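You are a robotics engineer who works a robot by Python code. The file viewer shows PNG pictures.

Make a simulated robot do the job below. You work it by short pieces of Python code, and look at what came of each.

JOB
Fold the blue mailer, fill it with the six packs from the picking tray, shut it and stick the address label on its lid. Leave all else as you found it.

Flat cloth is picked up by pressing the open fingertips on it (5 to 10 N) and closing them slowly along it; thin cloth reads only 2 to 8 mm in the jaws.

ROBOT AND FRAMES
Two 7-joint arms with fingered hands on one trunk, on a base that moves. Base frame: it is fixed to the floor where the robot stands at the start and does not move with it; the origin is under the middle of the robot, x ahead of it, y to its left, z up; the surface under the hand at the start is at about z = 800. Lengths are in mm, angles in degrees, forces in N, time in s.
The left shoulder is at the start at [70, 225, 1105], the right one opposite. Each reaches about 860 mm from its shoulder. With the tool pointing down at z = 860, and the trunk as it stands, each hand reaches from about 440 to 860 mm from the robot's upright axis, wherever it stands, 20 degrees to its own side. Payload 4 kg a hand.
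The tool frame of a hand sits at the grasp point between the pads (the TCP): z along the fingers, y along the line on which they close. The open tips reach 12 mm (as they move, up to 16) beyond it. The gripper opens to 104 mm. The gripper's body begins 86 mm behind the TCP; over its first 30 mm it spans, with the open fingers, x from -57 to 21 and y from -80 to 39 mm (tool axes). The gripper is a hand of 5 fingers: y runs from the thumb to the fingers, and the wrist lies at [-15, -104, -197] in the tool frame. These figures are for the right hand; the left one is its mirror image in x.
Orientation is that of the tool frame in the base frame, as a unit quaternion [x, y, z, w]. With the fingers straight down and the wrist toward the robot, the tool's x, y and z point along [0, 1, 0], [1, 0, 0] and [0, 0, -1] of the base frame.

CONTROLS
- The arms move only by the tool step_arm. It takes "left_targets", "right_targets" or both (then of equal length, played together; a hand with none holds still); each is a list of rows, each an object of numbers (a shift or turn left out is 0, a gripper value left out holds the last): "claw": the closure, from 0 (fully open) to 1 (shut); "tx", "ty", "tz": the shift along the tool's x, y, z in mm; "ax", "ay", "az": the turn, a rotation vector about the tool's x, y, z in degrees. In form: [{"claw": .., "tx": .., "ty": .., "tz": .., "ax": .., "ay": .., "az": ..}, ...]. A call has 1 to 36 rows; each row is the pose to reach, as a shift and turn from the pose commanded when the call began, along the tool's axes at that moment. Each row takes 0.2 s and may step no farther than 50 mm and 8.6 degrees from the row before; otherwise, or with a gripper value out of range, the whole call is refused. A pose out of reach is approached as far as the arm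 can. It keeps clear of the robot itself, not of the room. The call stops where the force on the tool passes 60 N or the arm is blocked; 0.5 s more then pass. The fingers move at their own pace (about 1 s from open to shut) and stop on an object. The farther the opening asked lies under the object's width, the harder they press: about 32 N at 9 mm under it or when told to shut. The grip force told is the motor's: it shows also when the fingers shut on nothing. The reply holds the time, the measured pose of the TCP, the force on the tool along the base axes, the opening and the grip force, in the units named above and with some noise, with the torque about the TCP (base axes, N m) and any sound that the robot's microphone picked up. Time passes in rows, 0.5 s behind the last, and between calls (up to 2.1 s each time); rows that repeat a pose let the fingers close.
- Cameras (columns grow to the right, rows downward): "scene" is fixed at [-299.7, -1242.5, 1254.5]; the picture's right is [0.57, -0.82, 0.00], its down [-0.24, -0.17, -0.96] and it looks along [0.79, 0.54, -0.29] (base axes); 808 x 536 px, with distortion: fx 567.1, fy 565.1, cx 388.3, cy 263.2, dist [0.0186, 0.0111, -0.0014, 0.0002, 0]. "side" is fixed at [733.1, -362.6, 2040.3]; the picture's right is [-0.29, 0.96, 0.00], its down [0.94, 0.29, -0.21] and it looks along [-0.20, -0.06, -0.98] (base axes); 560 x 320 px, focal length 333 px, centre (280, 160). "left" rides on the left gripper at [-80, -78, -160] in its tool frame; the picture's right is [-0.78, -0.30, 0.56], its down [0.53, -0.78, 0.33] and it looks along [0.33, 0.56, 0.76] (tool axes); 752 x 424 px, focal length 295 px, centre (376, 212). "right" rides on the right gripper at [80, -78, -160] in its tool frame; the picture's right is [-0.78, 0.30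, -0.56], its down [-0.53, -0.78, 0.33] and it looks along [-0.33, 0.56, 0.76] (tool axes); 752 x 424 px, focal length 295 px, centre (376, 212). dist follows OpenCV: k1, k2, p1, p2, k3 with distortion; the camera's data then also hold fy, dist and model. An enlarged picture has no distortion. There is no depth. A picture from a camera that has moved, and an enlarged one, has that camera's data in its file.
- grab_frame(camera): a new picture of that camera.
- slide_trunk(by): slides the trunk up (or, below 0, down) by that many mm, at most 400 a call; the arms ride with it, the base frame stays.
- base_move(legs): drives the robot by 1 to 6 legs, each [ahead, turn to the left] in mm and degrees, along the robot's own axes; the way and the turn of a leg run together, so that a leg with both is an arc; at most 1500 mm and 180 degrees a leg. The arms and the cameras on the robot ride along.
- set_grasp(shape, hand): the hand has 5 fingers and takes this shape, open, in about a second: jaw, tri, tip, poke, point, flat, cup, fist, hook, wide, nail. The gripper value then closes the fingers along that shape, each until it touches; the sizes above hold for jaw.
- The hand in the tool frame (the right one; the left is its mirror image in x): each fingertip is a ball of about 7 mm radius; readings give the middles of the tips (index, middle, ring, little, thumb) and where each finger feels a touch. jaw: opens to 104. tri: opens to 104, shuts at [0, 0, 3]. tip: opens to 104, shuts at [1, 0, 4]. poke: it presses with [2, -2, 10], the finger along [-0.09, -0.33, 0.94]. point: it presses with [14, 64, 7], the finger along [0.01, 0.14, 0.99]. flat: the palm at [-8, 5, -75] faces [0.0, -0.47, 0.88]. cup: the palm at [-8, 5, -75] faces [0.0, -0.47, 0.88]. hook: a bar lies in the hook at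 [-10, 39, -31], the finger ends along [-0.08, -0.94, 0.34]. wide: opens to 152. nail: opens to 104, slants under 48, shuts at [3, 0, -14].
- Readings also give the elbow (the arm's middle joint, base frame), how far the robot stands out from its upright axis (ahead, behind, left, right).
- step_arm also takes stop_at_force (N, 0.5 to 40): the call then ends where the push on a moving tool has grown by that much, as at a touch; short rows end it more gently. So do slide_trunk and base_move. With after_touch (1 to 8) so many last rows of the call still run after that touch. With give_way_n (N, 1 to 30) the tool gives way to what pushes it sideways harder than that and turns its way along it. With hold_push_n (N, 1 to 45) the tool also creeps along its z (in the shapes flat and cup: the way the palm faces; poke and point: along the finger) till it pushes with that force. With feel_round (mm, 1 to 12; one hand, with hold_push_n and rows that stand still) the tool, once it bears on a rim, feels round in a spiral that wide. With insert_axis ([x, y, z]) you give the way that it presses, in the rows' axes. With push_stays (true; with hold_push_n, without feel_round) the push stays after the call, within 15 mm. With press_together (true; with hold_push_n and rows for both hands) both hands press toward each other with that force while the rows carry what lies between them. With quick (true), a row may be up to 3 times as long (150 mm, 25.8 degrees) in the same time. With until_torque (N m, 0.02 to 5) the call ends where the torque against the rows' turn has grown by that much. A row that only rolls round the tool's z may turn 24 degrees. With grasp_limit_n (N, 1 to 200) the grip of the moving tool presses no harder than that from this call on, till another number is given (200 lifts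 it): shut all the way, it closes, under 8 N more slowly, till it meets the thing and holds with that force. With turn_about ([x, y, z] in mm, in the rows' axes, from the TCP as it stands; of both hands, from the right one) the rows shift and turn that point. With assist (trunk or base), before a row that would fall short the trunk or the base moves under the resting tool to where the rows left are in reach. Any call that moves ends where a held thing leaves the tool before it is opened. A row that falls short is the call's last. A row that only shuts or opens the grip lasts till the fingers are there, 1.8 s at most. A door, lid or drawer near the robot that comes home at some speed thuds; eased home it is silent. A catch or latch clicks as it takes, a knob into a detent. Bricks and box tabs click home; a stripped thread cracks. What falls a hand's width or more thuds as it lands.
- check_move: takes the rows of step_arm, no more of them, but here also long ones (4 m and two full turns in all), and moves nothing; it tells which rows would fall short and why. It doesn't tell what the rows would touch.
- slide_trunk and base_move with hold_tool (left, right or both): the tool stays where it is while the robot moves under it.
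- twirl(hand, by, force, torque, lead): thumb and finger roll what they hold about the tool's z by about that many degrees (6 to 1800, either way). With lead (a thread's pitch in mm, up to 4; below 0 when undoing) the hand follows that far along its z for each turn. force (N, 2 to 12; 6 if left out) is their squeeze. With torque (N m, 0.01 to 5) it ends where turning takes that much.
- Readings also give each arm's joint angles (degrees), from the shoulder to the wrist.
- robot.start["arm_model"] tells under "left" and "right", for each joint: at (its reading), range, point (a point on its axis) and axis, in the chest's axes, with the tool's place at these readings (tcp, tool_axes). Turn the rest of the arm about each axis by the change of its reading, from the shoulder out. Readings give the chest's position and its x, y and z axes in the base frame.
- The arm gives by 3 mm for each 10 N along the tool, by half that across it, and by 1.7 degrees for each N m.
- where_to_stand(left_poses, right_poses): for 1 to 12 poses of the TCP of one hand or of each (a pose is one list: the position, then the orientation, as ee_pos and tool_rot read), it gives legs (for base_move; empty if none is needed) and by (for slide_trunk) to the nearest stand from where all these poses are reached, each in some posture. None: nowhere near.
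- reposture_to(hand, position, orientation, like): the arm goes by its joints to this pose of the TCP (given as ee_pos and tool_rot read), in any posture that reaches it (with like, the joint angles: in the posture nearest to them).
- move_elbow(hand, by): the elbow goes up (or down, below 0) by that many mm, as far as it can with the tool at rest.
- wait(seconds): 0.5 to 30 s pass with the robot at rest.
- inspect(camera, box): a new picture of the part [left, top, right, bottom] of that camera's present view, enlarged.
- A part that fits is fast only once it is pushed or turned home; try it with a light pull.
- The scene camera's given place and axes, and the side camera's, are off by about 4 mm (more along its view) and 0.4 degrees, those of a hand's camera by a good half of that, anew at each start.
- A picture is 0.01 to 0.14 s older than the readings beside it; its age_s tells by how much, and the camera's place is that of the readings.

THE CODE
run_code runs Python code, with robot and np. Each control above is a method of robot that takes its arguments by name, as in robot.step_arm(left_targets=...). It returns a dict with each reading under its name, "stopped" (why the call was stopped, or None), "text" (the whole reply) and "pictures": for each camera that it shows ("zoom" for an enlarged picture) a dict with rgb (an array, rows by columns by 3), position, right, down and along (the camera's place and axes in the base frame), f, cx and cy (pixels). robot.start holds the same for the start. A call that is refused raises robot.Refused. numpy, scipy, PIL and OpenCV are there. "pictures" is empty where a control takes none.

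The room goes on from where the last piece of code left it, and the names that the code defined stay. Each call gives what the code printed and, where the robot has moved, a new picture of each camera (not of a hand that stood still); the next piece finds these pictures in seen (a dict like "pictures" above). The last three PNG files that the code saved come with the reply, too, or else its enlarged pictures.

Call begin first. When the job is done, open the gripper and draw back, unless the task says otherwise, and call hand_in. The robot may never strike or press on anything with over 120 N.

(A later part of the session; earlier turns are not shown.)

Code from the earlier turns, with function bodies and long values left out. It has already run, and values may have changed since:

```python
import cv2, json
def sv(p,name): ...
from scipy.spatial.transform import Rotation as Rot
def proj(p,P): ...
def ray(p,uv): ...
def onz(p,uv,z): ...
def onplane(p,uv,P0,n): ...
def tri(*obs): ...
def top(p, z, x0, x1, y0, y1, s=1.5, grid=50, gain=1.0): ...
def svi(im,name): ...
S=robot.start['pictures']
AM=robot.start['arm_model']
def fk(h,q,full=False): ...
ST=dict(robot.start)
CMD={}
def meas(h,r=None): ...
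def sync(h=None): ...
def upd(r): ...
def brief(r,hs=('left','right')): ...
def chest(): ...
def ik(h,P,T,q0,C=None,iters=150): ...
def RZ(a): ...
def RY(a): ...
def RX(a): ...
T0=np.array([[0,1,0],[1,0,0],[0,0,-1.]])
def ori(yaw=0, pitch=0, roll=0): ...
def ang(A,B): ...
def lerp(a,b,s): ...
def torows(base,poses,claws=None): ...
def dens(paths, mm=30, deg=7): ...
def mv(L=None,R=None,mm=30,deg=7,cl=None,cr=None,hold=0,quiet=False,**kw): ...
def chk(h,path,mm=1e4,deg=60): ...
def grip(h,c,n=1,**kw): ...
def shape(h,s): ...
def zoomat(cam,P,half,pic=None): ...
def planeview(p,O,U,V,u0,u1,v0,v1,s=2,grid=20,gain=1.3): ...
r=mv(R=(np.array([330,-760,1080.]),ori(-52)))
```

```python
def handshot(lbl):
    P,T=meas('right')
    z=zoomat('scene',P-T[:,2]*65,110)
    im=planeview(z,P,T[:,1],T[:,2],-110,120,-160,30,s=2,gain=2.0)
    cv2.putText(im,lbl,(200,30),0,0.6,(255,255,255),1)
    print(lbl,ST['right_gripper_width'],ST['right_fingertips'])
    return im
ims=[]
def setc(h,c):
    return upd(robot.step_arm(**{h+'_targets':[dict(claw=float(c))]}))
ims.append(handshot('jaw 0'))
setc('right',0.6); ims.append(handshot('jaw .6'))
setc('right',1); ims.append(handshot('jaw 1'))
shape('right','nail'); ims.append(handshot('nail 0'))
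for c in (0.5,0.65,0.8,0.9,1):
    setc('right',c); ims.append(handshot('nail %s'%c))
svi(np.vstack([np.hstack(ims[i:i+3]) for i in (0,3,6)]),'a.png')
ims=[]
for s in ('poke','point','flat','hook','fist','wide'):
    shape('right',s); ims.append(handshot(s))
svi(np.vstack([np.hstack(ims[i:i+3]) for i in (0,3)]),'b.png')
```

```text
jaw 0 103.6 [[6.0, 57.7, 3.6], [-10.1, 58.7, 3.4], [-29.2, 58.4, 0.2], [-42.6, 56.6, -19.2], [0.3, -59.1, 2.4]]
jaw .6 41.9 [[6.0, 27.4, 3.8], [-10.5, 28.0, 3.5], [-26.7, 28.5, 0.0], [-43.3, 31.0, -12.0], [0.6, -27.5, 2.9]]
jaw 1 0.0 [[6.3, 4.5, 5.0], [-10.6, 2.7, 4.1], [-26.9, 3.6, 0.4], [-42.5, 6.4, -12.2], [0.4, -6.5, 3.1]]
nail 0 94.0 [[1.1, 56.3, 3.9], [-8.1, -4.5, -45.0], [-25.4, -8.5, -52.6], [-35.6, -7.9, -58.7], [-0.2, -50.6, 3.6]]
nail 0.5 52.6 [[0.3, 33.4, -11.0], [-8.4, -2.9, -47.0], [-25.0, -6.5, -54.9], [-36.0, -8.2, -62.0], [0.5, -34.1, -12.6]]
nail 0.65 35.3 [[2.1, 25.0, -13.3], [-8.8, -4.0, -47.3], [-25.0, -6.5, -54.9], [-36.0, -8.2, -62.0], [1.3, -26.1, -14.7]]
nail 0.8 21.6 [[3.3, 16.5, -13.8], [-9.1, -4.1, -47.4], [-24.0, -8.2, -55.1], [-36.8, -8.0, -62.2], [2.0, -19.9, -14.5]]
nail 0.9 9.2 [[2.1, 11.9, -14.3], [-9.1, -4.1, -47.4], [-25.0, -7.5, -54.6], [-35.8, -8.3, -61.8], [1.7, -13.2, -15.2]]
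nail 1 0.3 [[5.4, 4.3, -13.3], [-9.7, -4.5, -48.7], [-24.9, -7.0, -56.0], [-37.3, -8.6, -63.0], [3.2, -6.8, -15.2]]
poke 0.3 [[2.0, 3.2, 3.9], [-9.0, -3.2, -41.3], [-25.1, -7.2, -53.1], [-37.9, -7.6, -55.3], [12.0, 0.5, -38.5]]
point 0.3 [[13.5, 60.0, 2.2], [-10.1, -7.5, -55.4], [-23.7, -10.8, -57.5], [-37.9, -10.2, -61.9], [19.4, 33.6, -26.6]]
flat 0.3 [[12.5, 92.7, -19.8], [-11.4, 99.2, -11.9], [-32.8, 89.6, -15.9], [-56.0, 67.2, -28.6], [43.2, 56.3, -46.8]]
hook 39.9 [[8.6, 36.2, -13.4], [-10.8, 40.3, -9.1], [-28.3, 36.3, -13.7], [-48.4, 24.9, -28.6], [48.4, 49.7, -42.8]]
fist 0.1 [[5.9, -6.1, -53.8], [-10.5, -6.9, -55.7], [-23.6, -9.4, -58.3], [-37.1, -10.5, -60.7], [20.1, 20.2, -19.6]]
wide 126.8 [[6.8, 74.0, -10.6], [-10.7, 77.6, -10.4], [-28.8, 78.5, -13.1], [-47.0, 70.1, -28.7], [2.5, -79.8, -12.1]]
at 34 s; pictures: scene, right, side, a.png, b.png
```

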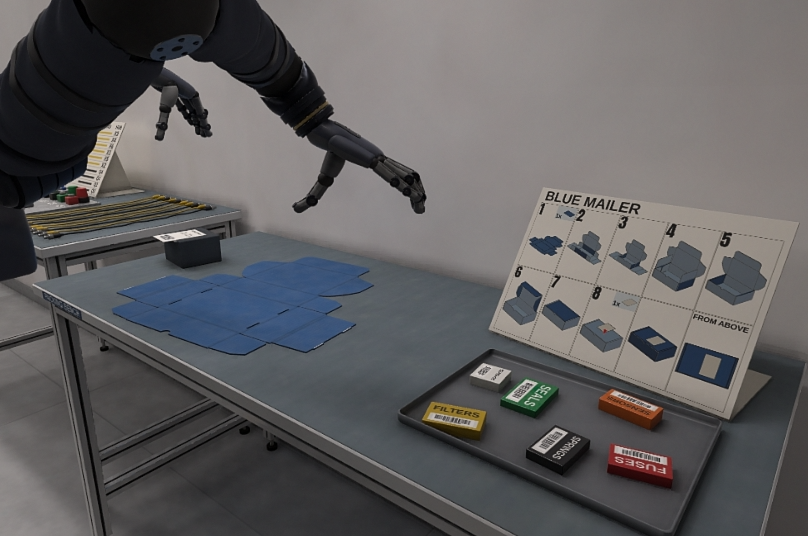

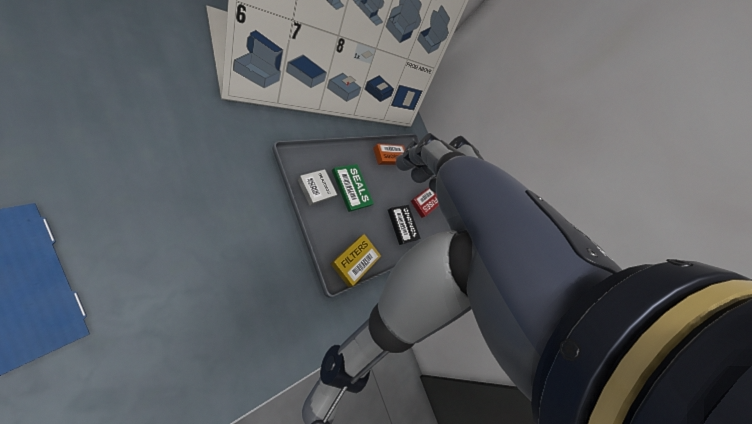

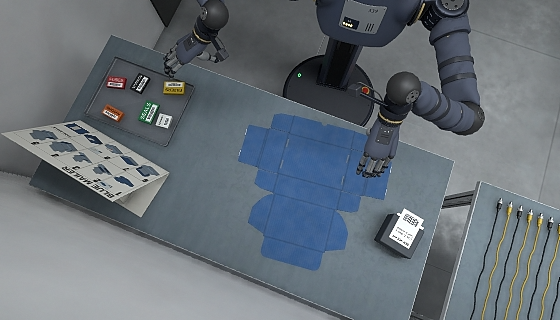

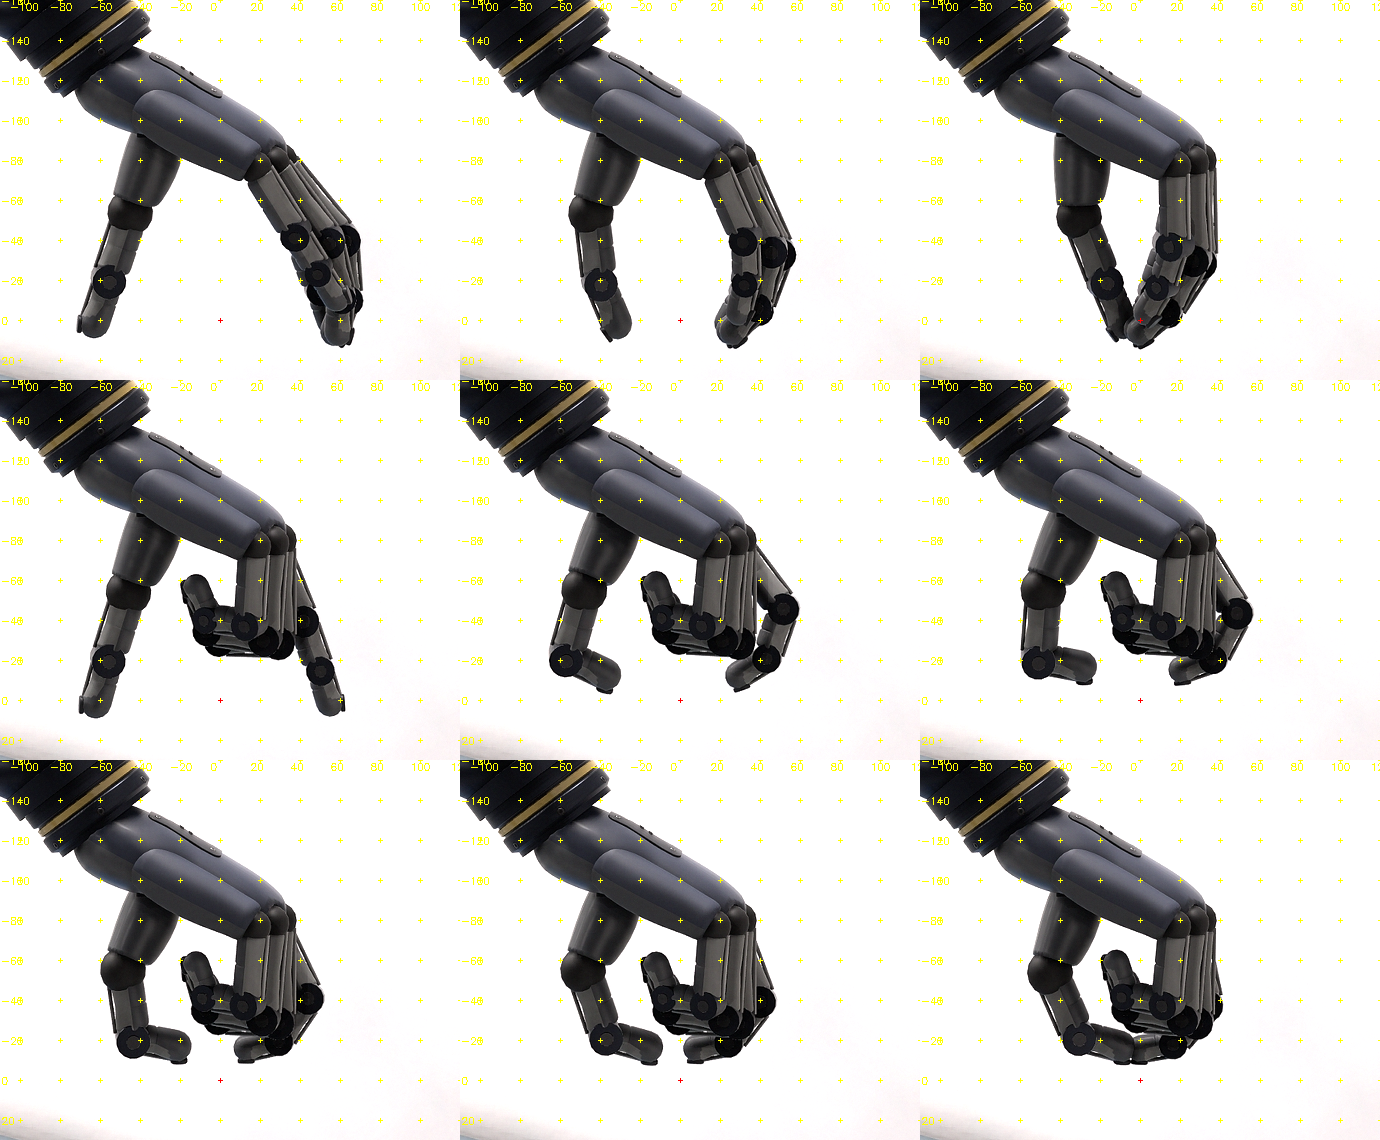

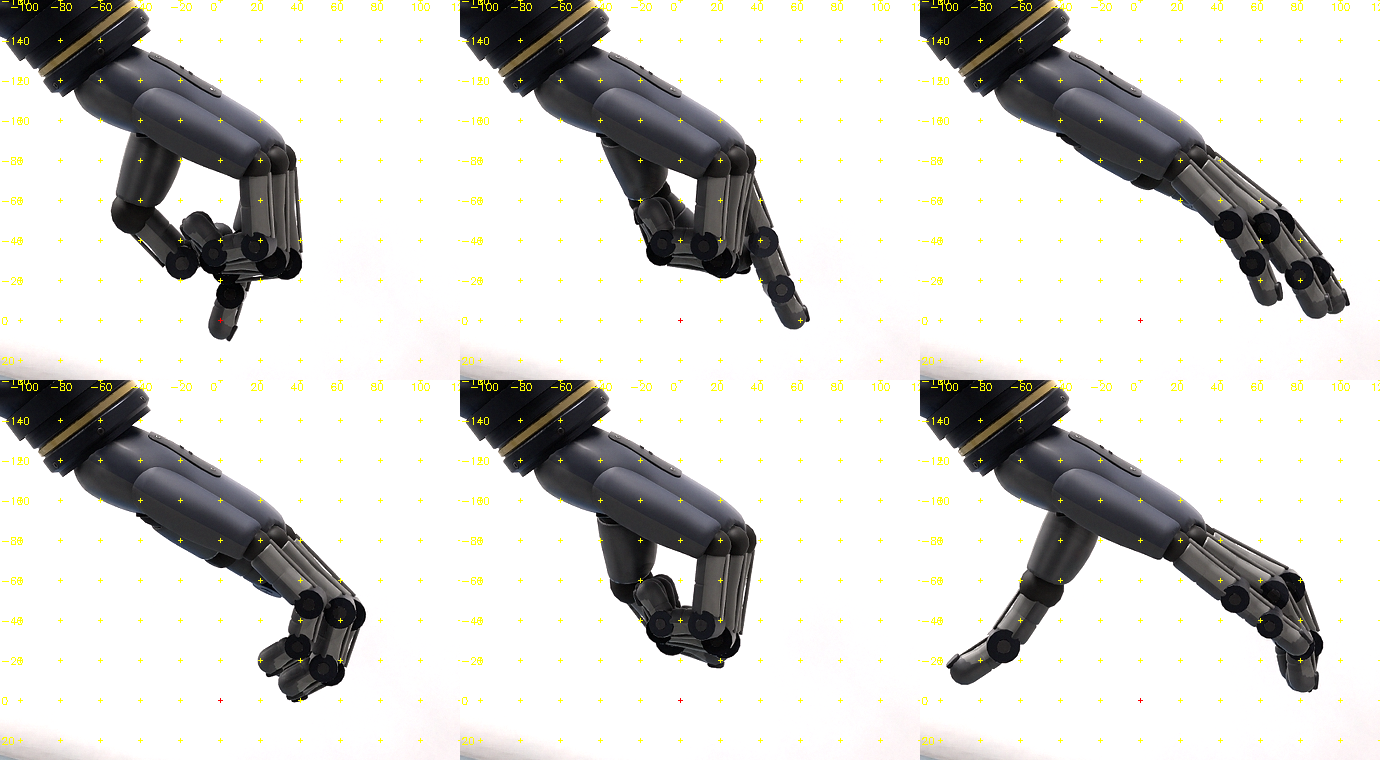

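```python
shape('right','nail'); setc('right',0.6)
print(ST['right_fingertips'],ST['right_gripper_width'])
P,T=meas('right')
pic=robot.grab_frame(camera='right')['pictures']['right']
z=zoomat('right',P-T[:,2]*12,45,pic); svi(np.clip(z['rgb']*1.5,0,255).astype(np.uint8),'a.png')
z=zoomat('scene',P-T[:,2]*15,50); svi(planeview(z,P,T[:,1],T[:,2],-60,60,-40,10,s=8,grid=10,gain=2),'b.png')
z=zoomat('scene',[400,-560,802],60); svi(np.clip(z['rgb']*1.6,0,255).astype(np.uint8),'c.png')
```

```text
[[1.3, 28.4, -13.6], [-8.1, -3.6, -47.0], [-25.4, -6.7, -56.3], [-35.3, -8.2, -61.6], [0.9, -28.7, -15.2]] 41.7
at 37 s; pictures: scene, right, side, a.png, b.png, c.png
```

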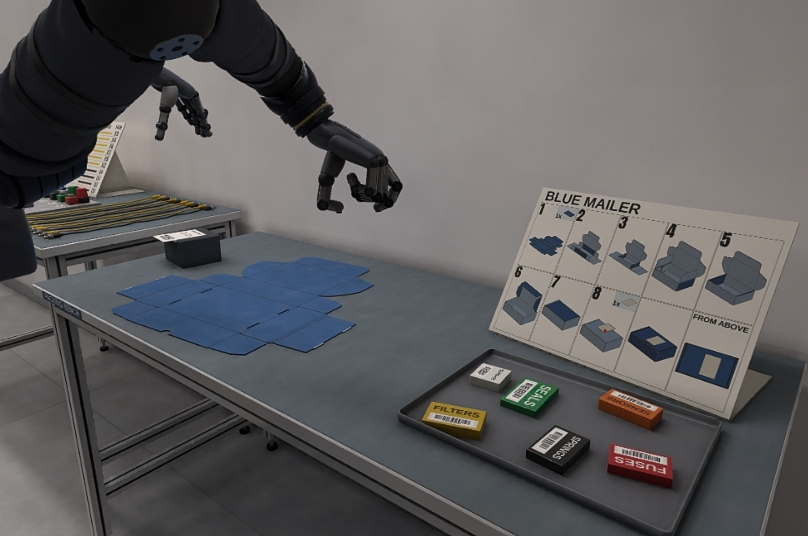

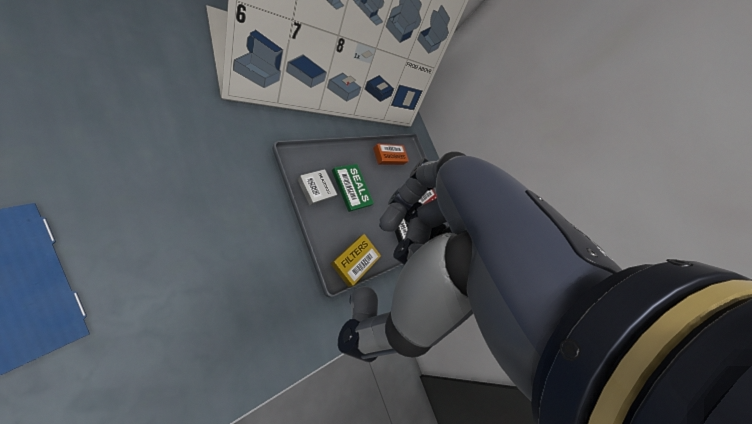

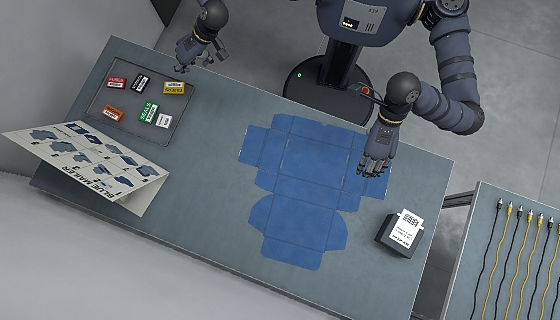

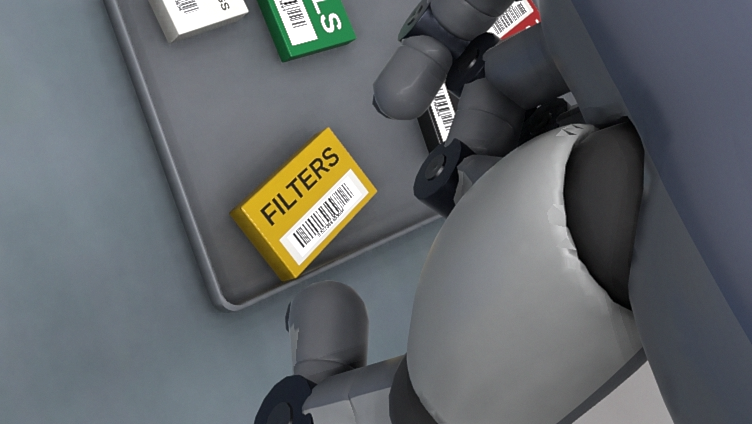

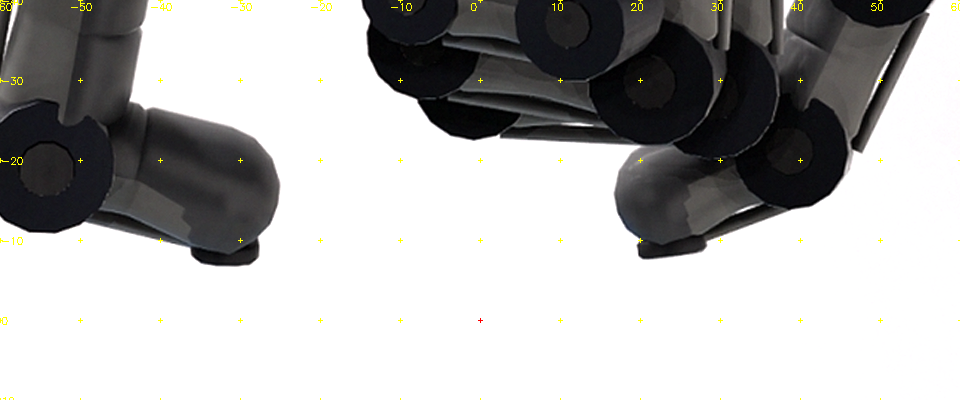

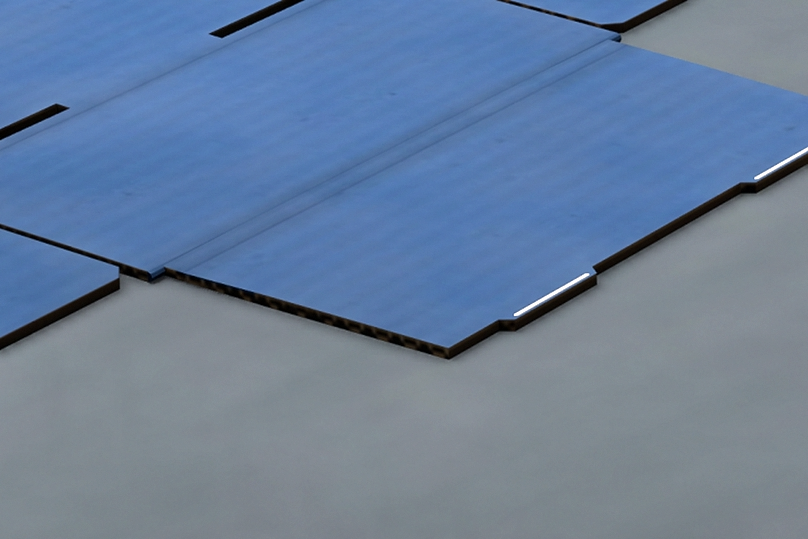

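```python
A=lambda *a: np.array(a,float)
shape('right','fist'); shape('left','fist')
r=mv(L=(A(380,60,1030),ori(-10)),R=(A(330,-700,1000),ori(10)))
VIEWS=[]
def addview(cam,box=None):
    if box is None: p=robot.grab_frame(camera=cam)['pictures'][cam]
    else: p=robot.inspect(camera=cam,box=box)['pictures']['zoom']
    d=dict(cam=cam,p=p,pose=meas(cam) if cam in('left','right') else None); VIEWS.append(d); return p
for b in ([215,95,425,285],[230,105,335,165],[300,120,405,180],[300,160,405,220],[230,150,335,210],[240,195,362,275]): addview('side',b)
for b in ([100,200,390,390],[105,250,255,350],[215,265,365,365],[225,230,385,330]): addview('scene',b)
for P,y,p in ((A(330,-560,930),0,0),(A(400,-520,930),40,0),(A(480,-520,950),80,0),(A(300,-380,930),-20,0),(A(300,-450,960),10,20),(A(450,-420,900),0,0)):
    r=mv(R=(P,ori(y,p)),hold=2); addview('right')
r=mv(R=(A(330,-700,1000),ori(10)))
for P,y,p in ((A(330,-60,930),0,0),(A(400,-100,930),-40,0),(A(480,-100,950),-80,0),(A(300,-240,930),20,0),(A(300,-170,960),-10,20),(A(450,-200,900),0,0)):
    r=mv(L=(P,ori(y,p)),hold=2); addview('left')
ims=[cv2.resize(top(v['p'],803,250,850,-620,0,s=1,gain=1.3,grid=0),(310,300)) for v in VIEWS[10:]]
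svi(np.vstack([np.hstack(ims[i:i+4]) for i in (0,4,8)]),'a.png')
print(ST['left_joint angles'],ST['right_joint angles'],ST['chest position'])
```

```text
L [ 378.9   60.1 1032.1] F [-0.2, -0.4, -0.3] T [0.02, 0.01, 0.02] w 0.0 g 0.1
R [ 330.7 -700.  1001.2] F [-0.2, -0.7, 0.2] T [-0.03, 0.05, -0.01] w 95.8 g 0.1
  t 42.9 stopped: None | left joints allow a turn about the tool's z of: [190.0, -140.0] / right joints allow a turn about the tool's z of: [70.0, -200.0]
R [ 331.8 -581.7  941. ] F [0.6, 0.0, -0.6] T [-0.01, 0.01, 0.02] w 95.8 g 0.1
  t 44.4 stopped: None | right hand out of reach, approached as far as the arm can: row 6 (row 6: joint 4 at its end (1 is at the shoulder); short by 27.0 mm and 2.0 degrees) / right joints allow a turn about the tool's z of: [0.0, -240.0]
  off right [  1.8 -21.7  11. ] 1.6
R [ 401.  -540.8  942. ] F [-0.9, 0.1, 0.3] T [-0.01, -0.02, 0.02] w 95.8 g 0.1
  t 46.3 stopped: None | left_mean force: [0.06, -0.17, -0.21] / right_mean force: [0.11, 0.11, 0.01] / right joints allow a turn about the tool's z of: [140.0, -190.0]
  off right [  1.  -20.8  12. ] 1.8
R [ 482.7 -538.   959.3] F [0.3, 0.3, 0.8] T [-0.03, 0.0, 0.01] w 95.8 g 0.1
  t 48.3 stopped: None | left_mean force: [0.03, -0.29, 0.08] / right_mean force: [0.04, 0.0, -0.41] / right joints allow a turn about the tool's z of: [200.0, -130.0]
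  off right [  2.7 -18.    9.3] 1.9
R [ 297.5 -406.2  942.3] F [0.8, 0.4, 0.3] T [0.0, 0.01, 0.05] w 95.8 g 0.1
  t 51.9 stopped: None | left_mean force: [0.05, 0.19, 0.21] / right_mean force: [-0.84, -0.22, -0.3] / right joints allow a turn about the tool's z of: [40.0, 0.0]
  off right [ -2.5 -26.2  12.3] 1.8
R [ 298.3 -408.8  944.4] F [-0.4, 0.7, -0.2] T [0.01, 0.01, 0.0] w 95.8 g 0.1
  t 52.4 stopped: None | right hand out of reach, approached as far as the arm can: row 1 (row 1: joint 4, 6 at its end (1 is at the shoulder); short by 8.0 mm and 4.0 degrees) / right joints allow a turn about the tool's z of: [40.0, 0.0]
  off right [ -1.7  41.2 -15.6] 32.6
R [ 418.2 -439.8  835.1] F [-0.5, -0.3, -0.4] T [-0.01, -0.03, 0.02] w 95.8 g 0.0
  t 54.1 stopped: None | left_mean force: [0.11, 0.28, 0.04] / right_mean force: [0.38, 0.08, -0.08] / right joints allow a turn about the tool's z of: [100.0, -230.0]
  off right [-31.8 -19.8 -64.9] 32.6
R [ 268.1 -605.6  953. ] F [-0.5, -0.3, 0.0] T [-0.04, -0.02, 0.04] w 95.8 g 0.2
  t 56.4 stopped: None | right hand out of reach, approached as far as the arm can: row 9 (row 9: joint 4 at its end (1 is at the shoulder); short by 9.0 mm and 0.0 degrees) / right joints allow a turn about the tool's z of: [90.0, -240.0]
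  off right [-61.9  94.4 -47. ] 34.1
L [330.9 -60.1 932.2] F [-0.8, 0.1, -0.1] T [0.0, 0.0, -0.01] w 0.0 g 0.0
  t 58.0 stopped: None | left_mean force: [-0.4, -0.25, 0.26] / right_mean force: [0.34, 0.07, -0.12] / left joints allow a turn about the tool's z of: [240.0, -90.0]
L [ 400.4 -101.7  930.2] F [-1.0, -0.7, -0.6] T [-0.02, 0.02, 0.03] w 0.0 g 0.1
  t 59.8 stopped: None | left_mean force: [0.67, -0.3, -0.15] / right_mean force: [-0.16, -0.02, -0.17] / left joints allow a turn about the tool's z of: [190.0, -140.0]
L [478.8 -99.6 949.9] F [-0.3, -0.3, 1.1] T [-0.01, -0.02, 0.02] w 0.0 g 0.0
  t 61.9 stopped: None | left_mean force: [-0.12, 0.03, -0.03] / right_mean force: [0.12, 0.23, 0.27] / left joints allow a turn about the tool's z of: [130.0, -210.0]
L [ 299.2 -240.1  928.5] F [0.3, -0.2, -0.5] T [-0.02, 0.0, 0.03] w 0.0 g 0.1
  t 65.5 stopped: None | left_mean force: [-0.21, -0.07, -0.27] / right_mean force: [0.08, 0.34, -0.55] / left joints allow a turn about the tool's z of: [290.0, -40.0]
L [ 299.5 -218.8  940. ] F [0.3, -0.4, -0.2] T [-0.02, 0.01, -0.01] w 0.0 g 0.0
  t 66.5 stopped: None | left hand out of reach, approached as far as the arm can: row 3 (row 3: joint 4 at its end (1 is at the shoulder); short by 13.0 mm and 6.0 degrees) / left joints allow a turn about the tool's z of: [0.0, -40.0]
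  off left [ -0.5 -48.8 -20. ] 23.8
L [ 433.6 -199.7  848.2] F [0.1, -0.1, -0.5] T [-0.03, -0.01, 0.01] w 0.0 g 0.1
  t 68.3 stopped: None | left_mean force: [0.29, 0.0, -0.39] / right_mean force: [0.3, 0.22, 0.04] / left joints allow a turn about the tool's z of: [220.0, -110.0]
  off left [-16.4   0.3 -51.8] 23.7
[82.3, 29.9, -102.3, 103.7, 55.5, -79.5, 97.8] [88.8, 87.5, -91.9, 143.8, 69.9, -84.7, 78.2] [-73.0, -313.6, 1186.6]
at 68 s; pictures: scene, right, left, side, a.png
```

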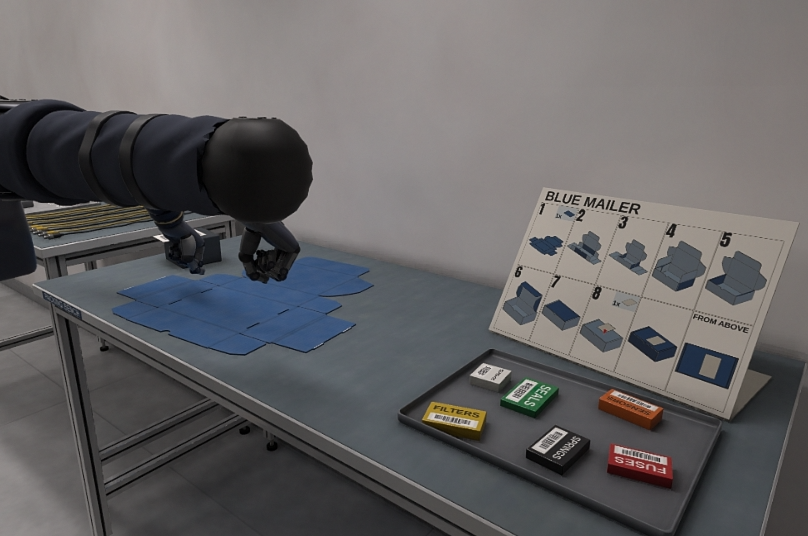

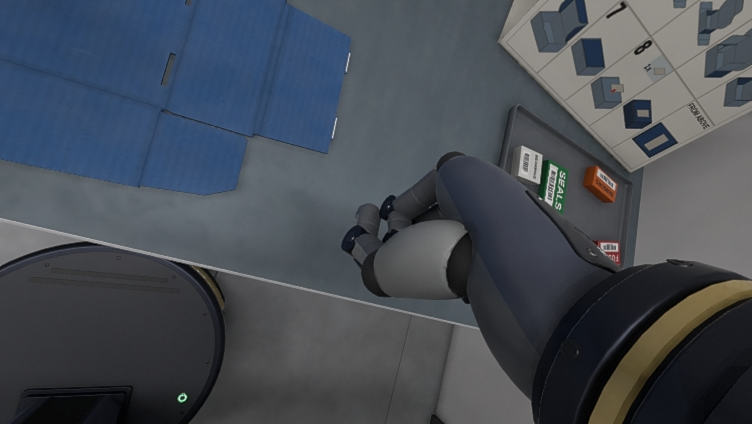

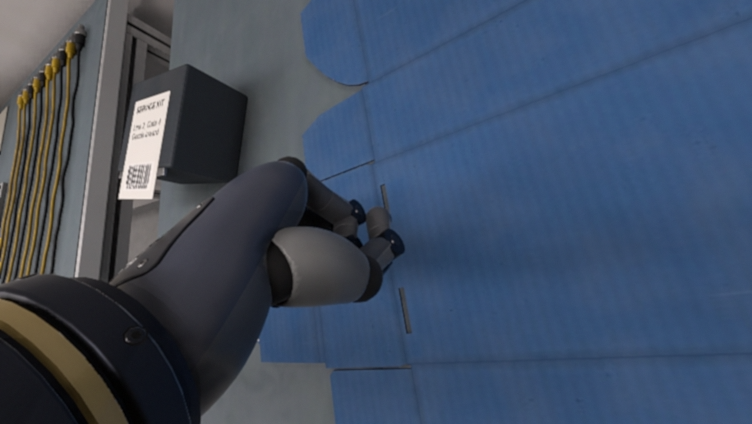

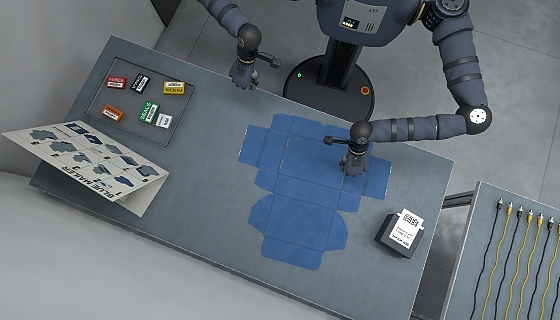

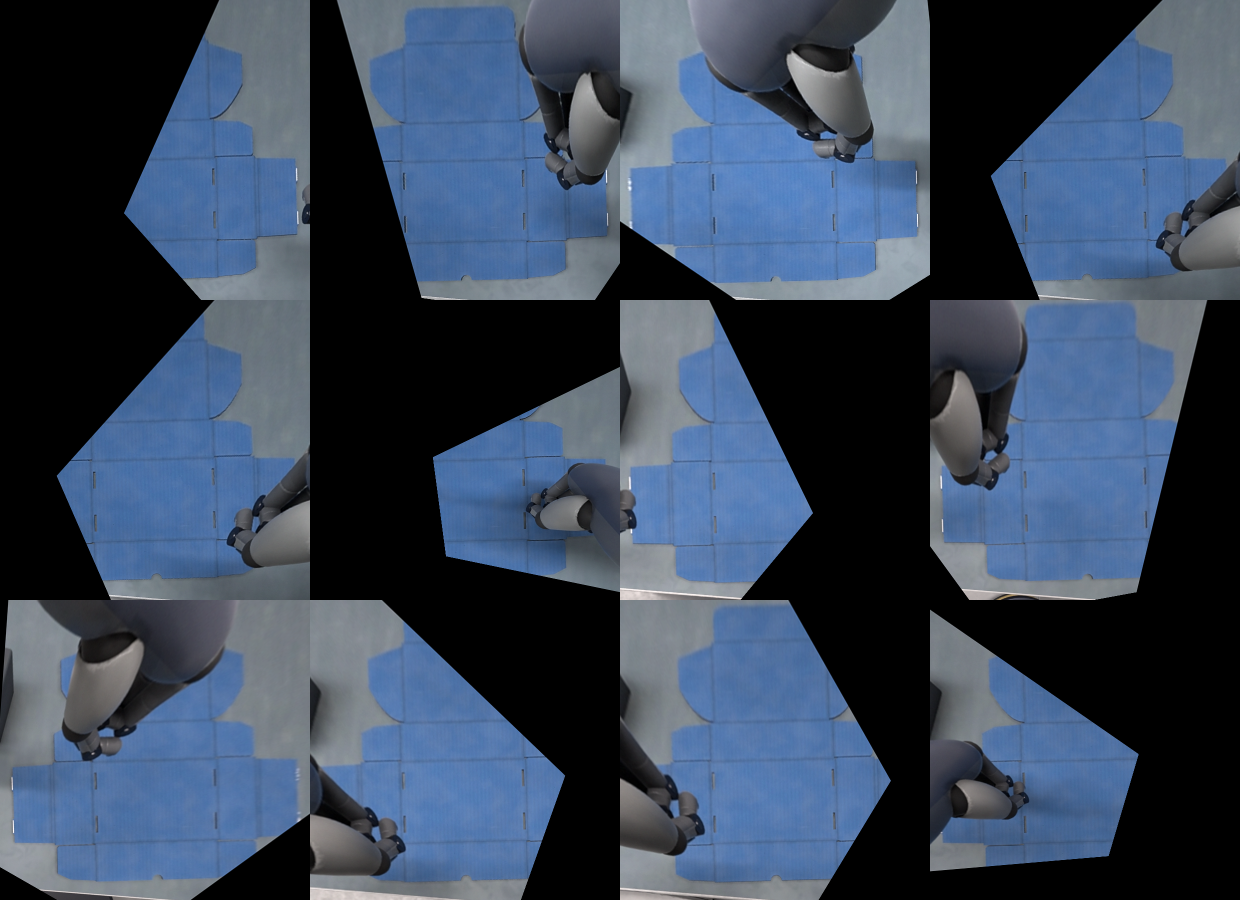

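```python
class Short(Exception): pass
def mv(L=None,R=None,mm=30,deg=7,cl=None,cr=None,hold=0,quiet=False,check=True,**kw):
    paths={}
    for h,p in (('left',L),('right',R)):
        if p is not None: paths[h]=[p] if isinstance(p,tuple) else list(p)
    for h in paths:
        f=np.linalg.norm(ST[h+'_wrist_force'])
        if np.linalg.norm(meas(h)[0]-CMD[h][0])>4+0.5*f or ang(meas(h)[1],CMD[h][1])>2+0.3*f:
            print('  resync',h,(meas(h)[0]-CMD[h][0]).round(1)); sync(h)
    D=dens(paths,mm,deg)
    for h in D: D[h]+= [D[h][-1]]*hold
    n=len(next(iter(D.values()))); i=0
    while i<n:
        j=min(n,i+36)
        while max(ang(CMD[h][1],D[h][k][1]) for h in D for k in range(i,j))>170: j-=1
        a={}
        for h in D:
            c={'left':cl,'right':cr}[h]
            a[h+'_targets']=torows(CMD[h],D[h][i:j],[c]*(j-i))
        if check:
            t=robot.check_move(**a)['text']
            if 'every row is in reach' not in t: raise Short('not moved (row offset %d): '%i+t)
        r=upd(robot.step_arm(**a,**kw))
        soft=any(k in kw for k in ('hold_push_n','give_way_n')); short='out of reach' in r['text'] or 'short by' in r['text']
        for h in D:
            if r['stopped'] or soft or short: CMD[h]=meas(h)
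            else: CMD[h]=D[h][j-1]
        if short: brief(r,list(D)); raise Short('fell short')
        if r['stopped']: break
        i=j
    if not quiet:
        brief(r,list(D))
        for h in D:
            e=meas(h)[0]-D[h][-1][0]; ea=ang(meas(h)[1],D[h][-1][1])
            if np.linalg.norm(e)>2.5 or ea>1.2: print('  off',h,e.round(1),round(ea,1))
    if r['stopped'] and not any(k in kw for k in ('stop_at_force','until_torque')): raise Short('stopped: %s'%r['stopped'])
    return r
def brief(r,hs=('left','right')):
    for h in hs:
        print(h[0].upper(),np.round(r[h+'_ee_pos'],1),'F',r.get(h+'_mean force',r[h+'_wrist_force']),'T',r[h+'_ft_torque'],'w',r[h+'_gripper_width'],'g',r[h+'_gripper_force'])
    ex=[l for l in r['text'].split('\n') if not any(l.startswith(s) for s in ('clock','left_ee','right_ee','left_tool','right_tool','left_wrist','right_wrist','left_ft','right_ft','left_grip','right_grip','left_shape','right_shape','left_fingertips','right_fingertips','left_joint','right_joint','left_elbow','right_elbow','trunk travel','robot x','stands out','chest ','left joints allow','right joints allow','left_mean','right_mean'))]
    if r['stopped'] or ex: print('  t',r['clock'],'stopped:',r['stopped'],'|',' / '.join(ex))
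sync()
r=upd(robot.slide_trunk(by=100)); sync()
r=upd(robot.base_move(legs=[[-60,0]])); sync(); print(r['text'])
r=mv(L=(A(360,0,1000),ori(-20)),R=(A(360,-640,1000),ori(20)))
ref=top(VIEWS[12]['p'],803,250,850,-620,0,s=1.5,gain=1.3,grid=50)
svi(top(VIEWS[0]['p'],803,250,850,-620,0,s=1.5,gain=1.3,grid=50),'a.png')
```

```text
clock: 71.7
left_ee_pos: [375.5, -202.9, 946.0]
left_tool_rot: [0.572, 0.812, -0.088, -0.077]
left_wrist_force: [1.2, 0.2, -0.3]
left_ft_torque: [0.01, 0.03, -0.02]
left_gripper_width: 0.0
left_gripper_force: 0.1
left_shape: fist
left_fingertips: [[-5.5, -4.9, -57.2], [9.6, -7.1, -57.2], [25.2, -9.8, -62.8], [36.9, -10.1, -67.3], [-20.6, 18.0, -19.5]]
left_joint angles: [82.6, 29.9, -102.6, 103.8, 55.6, -79.3, 98.0]
left_elbow: [213.8, 70.6, 1245.1]
right_ee_pos: [209.4, -609.3, 1053.0]
right_tool_rot: [0.8, 0.576, -0.101, -0.134]
right_wrist_force: [0.2, 0.6, -0.3]
right_ft_torque: [0.02, 0.01, 0.02]
right_gripper_width: 95.8
right_gripper_force: 0.0
right_shape: fist
right_fingertips: [[6.1, -4.9, -57.9], [-8.9, -7.0, -57.3], [-24.6, -10.2, -61.9], [-37.2, -10.2, -66.5], [19.1, 17.0, -19.4]]
right_joint angles: [89.0, 87.5, -92.1, 143.8, 70.0, -84.7, 78.2]
right_elbow: [-5.4, -866.8, 1285.0]
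trunk travel left (down, up): [-780.0, 160.0]
robot x, y, heading: [-138.7, -311.2, 2.7]
stands out: [574.0, 270.0, 440.0, 621.0]
chest position: [-131.1, -317.3, 1285.4]
chest axes: [[0.9991, 0.0423, -0.002], [-0.0423, 0.9991, 0.0002], [0.002, -0.0001, 1.0]]
L [ 359.8    1.6 1001.8] F [0.8, 0.7, -0.9] T [0.03, 0.01, 0.0] w 0.0 g 0.1
R [ 359.  -638.  1000.7] F [0.6, 0.1, 0.5] T [0.04, -0.01, -0.01] w 95.8 g 0.0
at 74 s; pictures: scene, right, left, side, a.png
```

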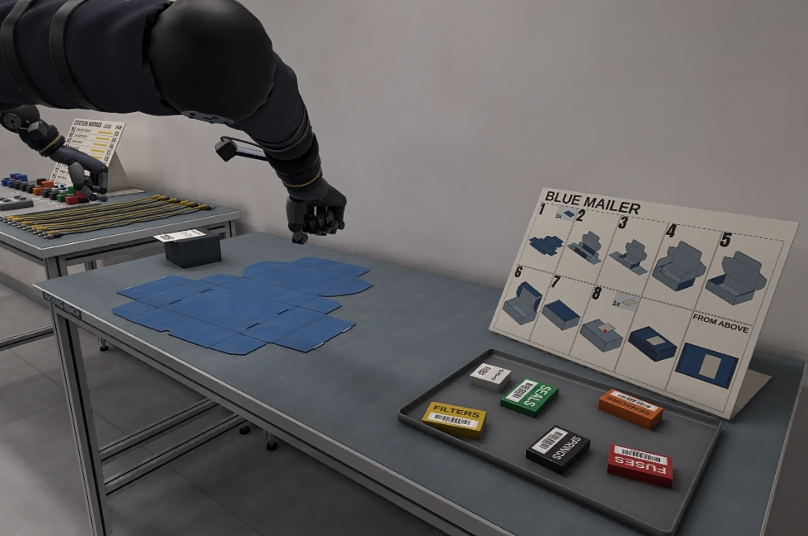

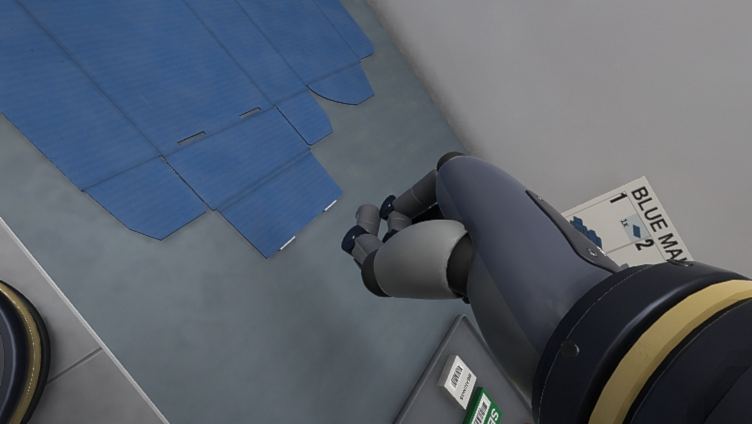

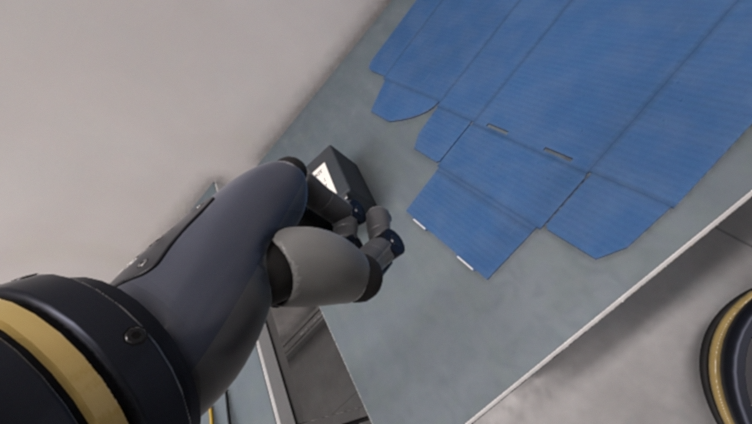

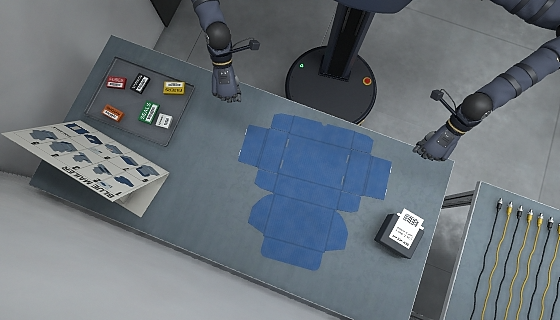

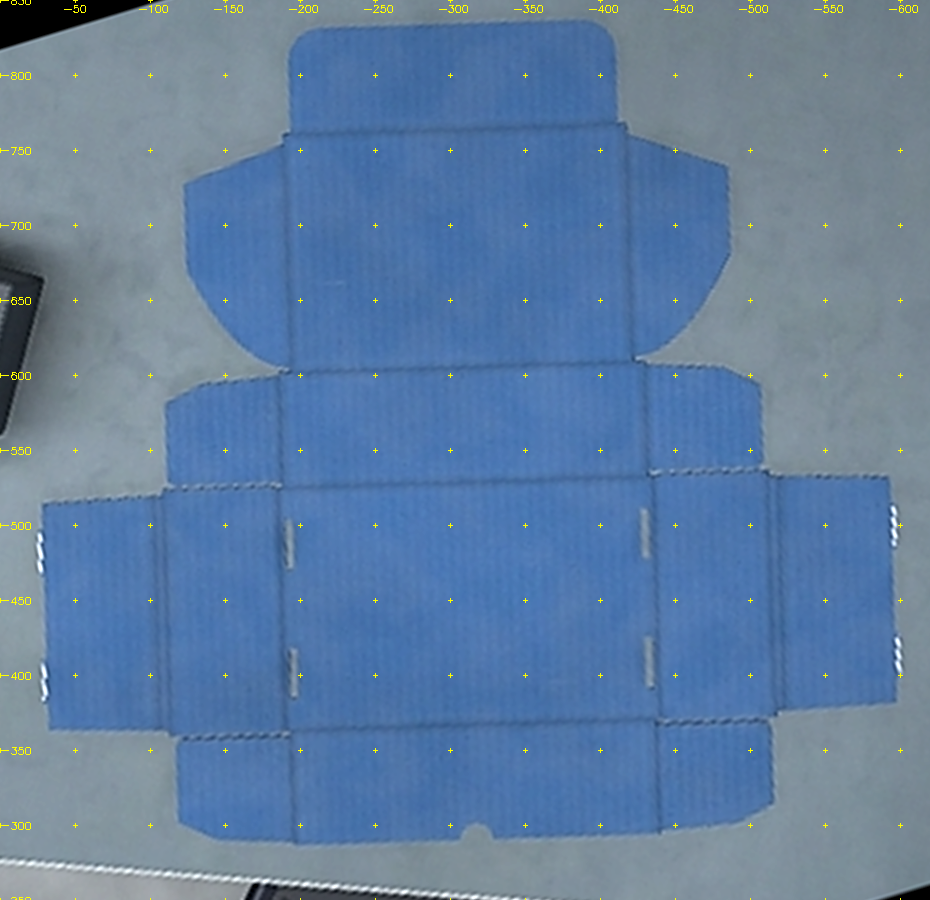

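```python
from scipy.optimize import least_squares
addview('left'); addview('right')
FE=[(487,-193),(401,-196),(495,-430),(409,-433),(515,-29),(364,-32),(532,-592),(383,-597),(297,-317),(728,-122),(739,-484),(604,-185),(611,-428),(300,-122),(312,-513),(585,-112),(596,-505),(828,-197),(833,-404),(362,-113),(373,-517),(522,-108),(535,-512),(760,-190),(767,-414)]
def blue(im):
    im=im.astype(np.float32); b=(im[...,2]-im[...,0])/(im[...,2]+im[...,0]+30); return b
def patch(p,c,h,s=2,z=803):
    xs=c[0]-(np.arange(2*h*s+1)-h*s)/s; ys=c[1]-(np.arange(2*h*s+1)-h*s)/s
    Y,X=np.meshgrid(ys,xs); uv=proj(p,np.stack([X,Y,np.full_like(X,z)],-1)).astype(np.float32)
    H,W=p['rgb'].shape[:2]
    ok=(uv[...,0]>0)&(uv[...,0]<W-1)&(uv[...,1]>0)&(uv[...,1]<H-1)
    b=cv2.remap(np.clip(blue(np.array(p['rgb'])),0.12,0.33),uv[...,0],uv[...,1],cv2.INTER_LINEAR)
    return cv2.GaussianBlur(b,(0,0),1.5),ok
OBS=[]
for vi,v in enumerate(VIEWS):
    n=0
    for fi,c in enumerate(FE):
        t,ok=patch(VIEWS[0]['p'],c,22)
        im,ok=patch(v['p'],c,40)
        if ok.mean()<0.97: continue
        m=cv2.matchTemplate(im,t,cv2.TM_CCOEFF_NORMED); i,j=np.unravel_index(m.argmax(),m.shape)
        if m.max()<(0.7 if fi<4 else 0.95) or min(i,j)<1 or max(i,j)>m.shape[0]-2: continue
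        di=(m[i-1,j]-m[i+1,j])/(2*(m[i-1,j]-2*m[i,j]+m[i+1,j])); dj=(m[i,j-1]-m[i,j+1])/(2*(m[i,j-1]-2*m[i,j]+m[i,j+1]))
        P=A(c[0]-(i+di-36)/2,c[1]-(j+dj-36)/2,803)
        OBS.append((vi,fi,proj(v['p'],P))); n+=1
    print(v['cam'],n,end='; ')
CN=['left','right','side','scene']
def corr(p,d):
    q=dict(p); Rm=np.array([p['right'],p['down'],p['along']],float).T
    return q
CAM0={}
def camaxes(cam,p,pose=None):
    # axes in which the correction is expressed
    return pose[1] if cam in('left','right') else np.eye(3)
def fix(p,cam,pose=None,d=None):
    d=CAL[cam] if d is None else d
    if cam in('left','right') and pose is None: pose=meas(cam)
    B=camaxes(cam,p,pose); Rm=Rot.from_rotvec(B@np.radians(d[3:])).as_matrix(); q=dict(p)
    q['position']=np.array(p['position'])+B@d[:3]
    for k in('right','down','along'): q[k]=Rm@np.array(p[k])
    return q
def res(x):
    ds={c:x[6*i:6*i+6] for i,c in enumerate(CN)}; z=x[24]; F=x[25:].reshape(-1,2)
    ps=[fix(v['p'],v['cam'],v['pose'],ds[v['cam']]) for v in VIEWS]; out=[]
    for vi,fi,uv in OBS: out+=list((onz(ps[vi],uv,z)[:2]-F[fi])/1.0)
    for c in CN:
        s=0.55 if c in('left','right') else 1
        out+=list(ds[c][:3]/(4*s))+list(ds[c][3:]/(0.4*s))
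    out+=list((F-np.array(FE)).ravel()/50)
    return np.array(out)
x0=np.r_[np.zeros(24),803,np.array(FE,float).ravel()]
sol=least_squares(res,x0,loss='soft_l1')
CAL={c:sol.x[6*i:6*i+6] for i,c in enumerate(CN)}
print(); print({c:CAL[c].round(2) for c in CN},sol.x[24])
e=res(sol.x)[:2*len(OBS)].reshape(-1,2)
for vi,v in enumerate(VIEWS):
    k=[i for i,o in enumerate(OBS) if o[0]==vi]
    if k: print(v['cam'],e[k].mean(0).round(1),np.abs(e[k]).mean().round(1))
print((sol.x[25:].reshape(-1,2)-np.array(FE)).round(1))
```

```text
side 25; side 4; side 4; side 3; side 4; side 7; scene 20; scene 7; scene 9; scene 10; right 10; right 11; right 15; right 9; right 10; right 2; left 10; left 11; left 15; left 8; left 11; left 5; left 12; right 12; 
{'left': array([-1.86, -1.22,  0.24,  0.13, -0.05, -0.12]), 'right': array([-2.55, -2.21,  0.08,  0.03,  0.03, -0.18]), 'side': array([ 0.92,  0.2 ,  6.11,  0.06,  0.03, -0.1 ]), 'scene': array([ 8.68,  2.18, -1.45, -0.07,  0.15,  0.01])} 801.6910069022631
side [-0.3 -0.4] 0.4
side [0.3 0.5] 0.4
side [0.3 0.6] 0.5
side [0.6 0.5] 0.6
side [0.4 0.3] 0.4
side [0.1 0.5] 0.3
scene [-0.1 -0.2] 0.4
scene [0.1 0.2] 0.3
scene [0.1 0.2] 0.3
scene [-0.  0.] 0.3
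right [ 0.9 -0.2] 0.6
right [-0.2 -0.9] 0.6
right [-0.2  0.2] 0.4
right [-0.1 -0.8] 0.5
right [0.9 1.2] 1.1
right [-0.5 -0.5] 0.5
left [-0.4  0.1] 0.3
left [ 2.  -0.5] 1.3
left [-0.4  1.2] 0.9
left [0.3 0.2] 0.3
left [0.2 0.5] 0.4
left [ 0.4 -0.1] 0.4
left [-0.8 -0.3] 0.6
right [-1.  -0.2] 0.7
[[-0.5  3.7]
 [-1.5  3.9]
 [-1.1  2.1]
 [-1.5  2.2]
 [-0.2  4.8]
 [-1.1  4.7]
 [-1.1  1.3]
 [-2.2  1.3]
 [-1.9  3.1]
 [ 1.2  3.7]
 [ 0.6  1.6]
 [ 0.4  2.8]
 [-0.1  1.9]
 [-1.9  4.4]
 [-2.3  1.7]
 [ 0.2  4.2]
 [-0.4  1.6]
 [ 1.7  2.6]
 [ 1.3  1.5]
 [-1.6  4.4]
 [-2.6  1.6]
 [-0.5  4.2]
 [-1.2  1.4]
 [ 1.1  2.6]
 [ 0.7  1.3]]
at 74 s; pictures: none, as the robot has not moved
```

```python
def pic(cam,box=None):
    p=robot.grab_frame(camera=cam)['pictures'][cam] if box is None else robot.inspect(camera=cam,box=[int(b) for b in box])['pictures']['zoom']
    return fix(p,cam)
def zoom(cam,P,half):
    return fix(zoomat(cam,P,half,pic(cam)),cam)
def svp(p,name,gain=1.4): svi(np.clip(np.array(p['rgb'])*gain,0,255).astype(np.uint8),name)
BOX=dict(o=A(446.8,-310.0,799),yaw=1.35)
def BW(x,y,z=0): return BOX['o']+RZ(BOX['yaw'])@A(x,y,z)
def WB(P): return RZ(BOX['yaw']).T@(np.array(P)-BOX['o'])
def btop(p,z,x0,x1,y0,y1,s=2,grid=20,gain=1.4):
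    Rb=RZ(BOX['yaw'])
    return planeview(p,BW(0,0,z),-Rb[:,1],-Rb[:,0],-y1,-y0,-x1,-x0,s=s,grid=grid,gain=gain)   # labels are -y (columns) and -x (rows)
V=[fix(v['p'],v['cam'],v['pose']) for v in VIEWS]
svi(btop(V[12],2.7,-170,180,-300,300,s=2.5),'a.png')
svi(btop(V[16],2.7,-170,180,60,300,s=3.5,grid=10),'b.png')
svi(btop(V[5],2.7,140,400,-200,200,s=3,grid=10),'c.png')
```

```text
at 74 s; pictures: a.png, b.png, c.png
```

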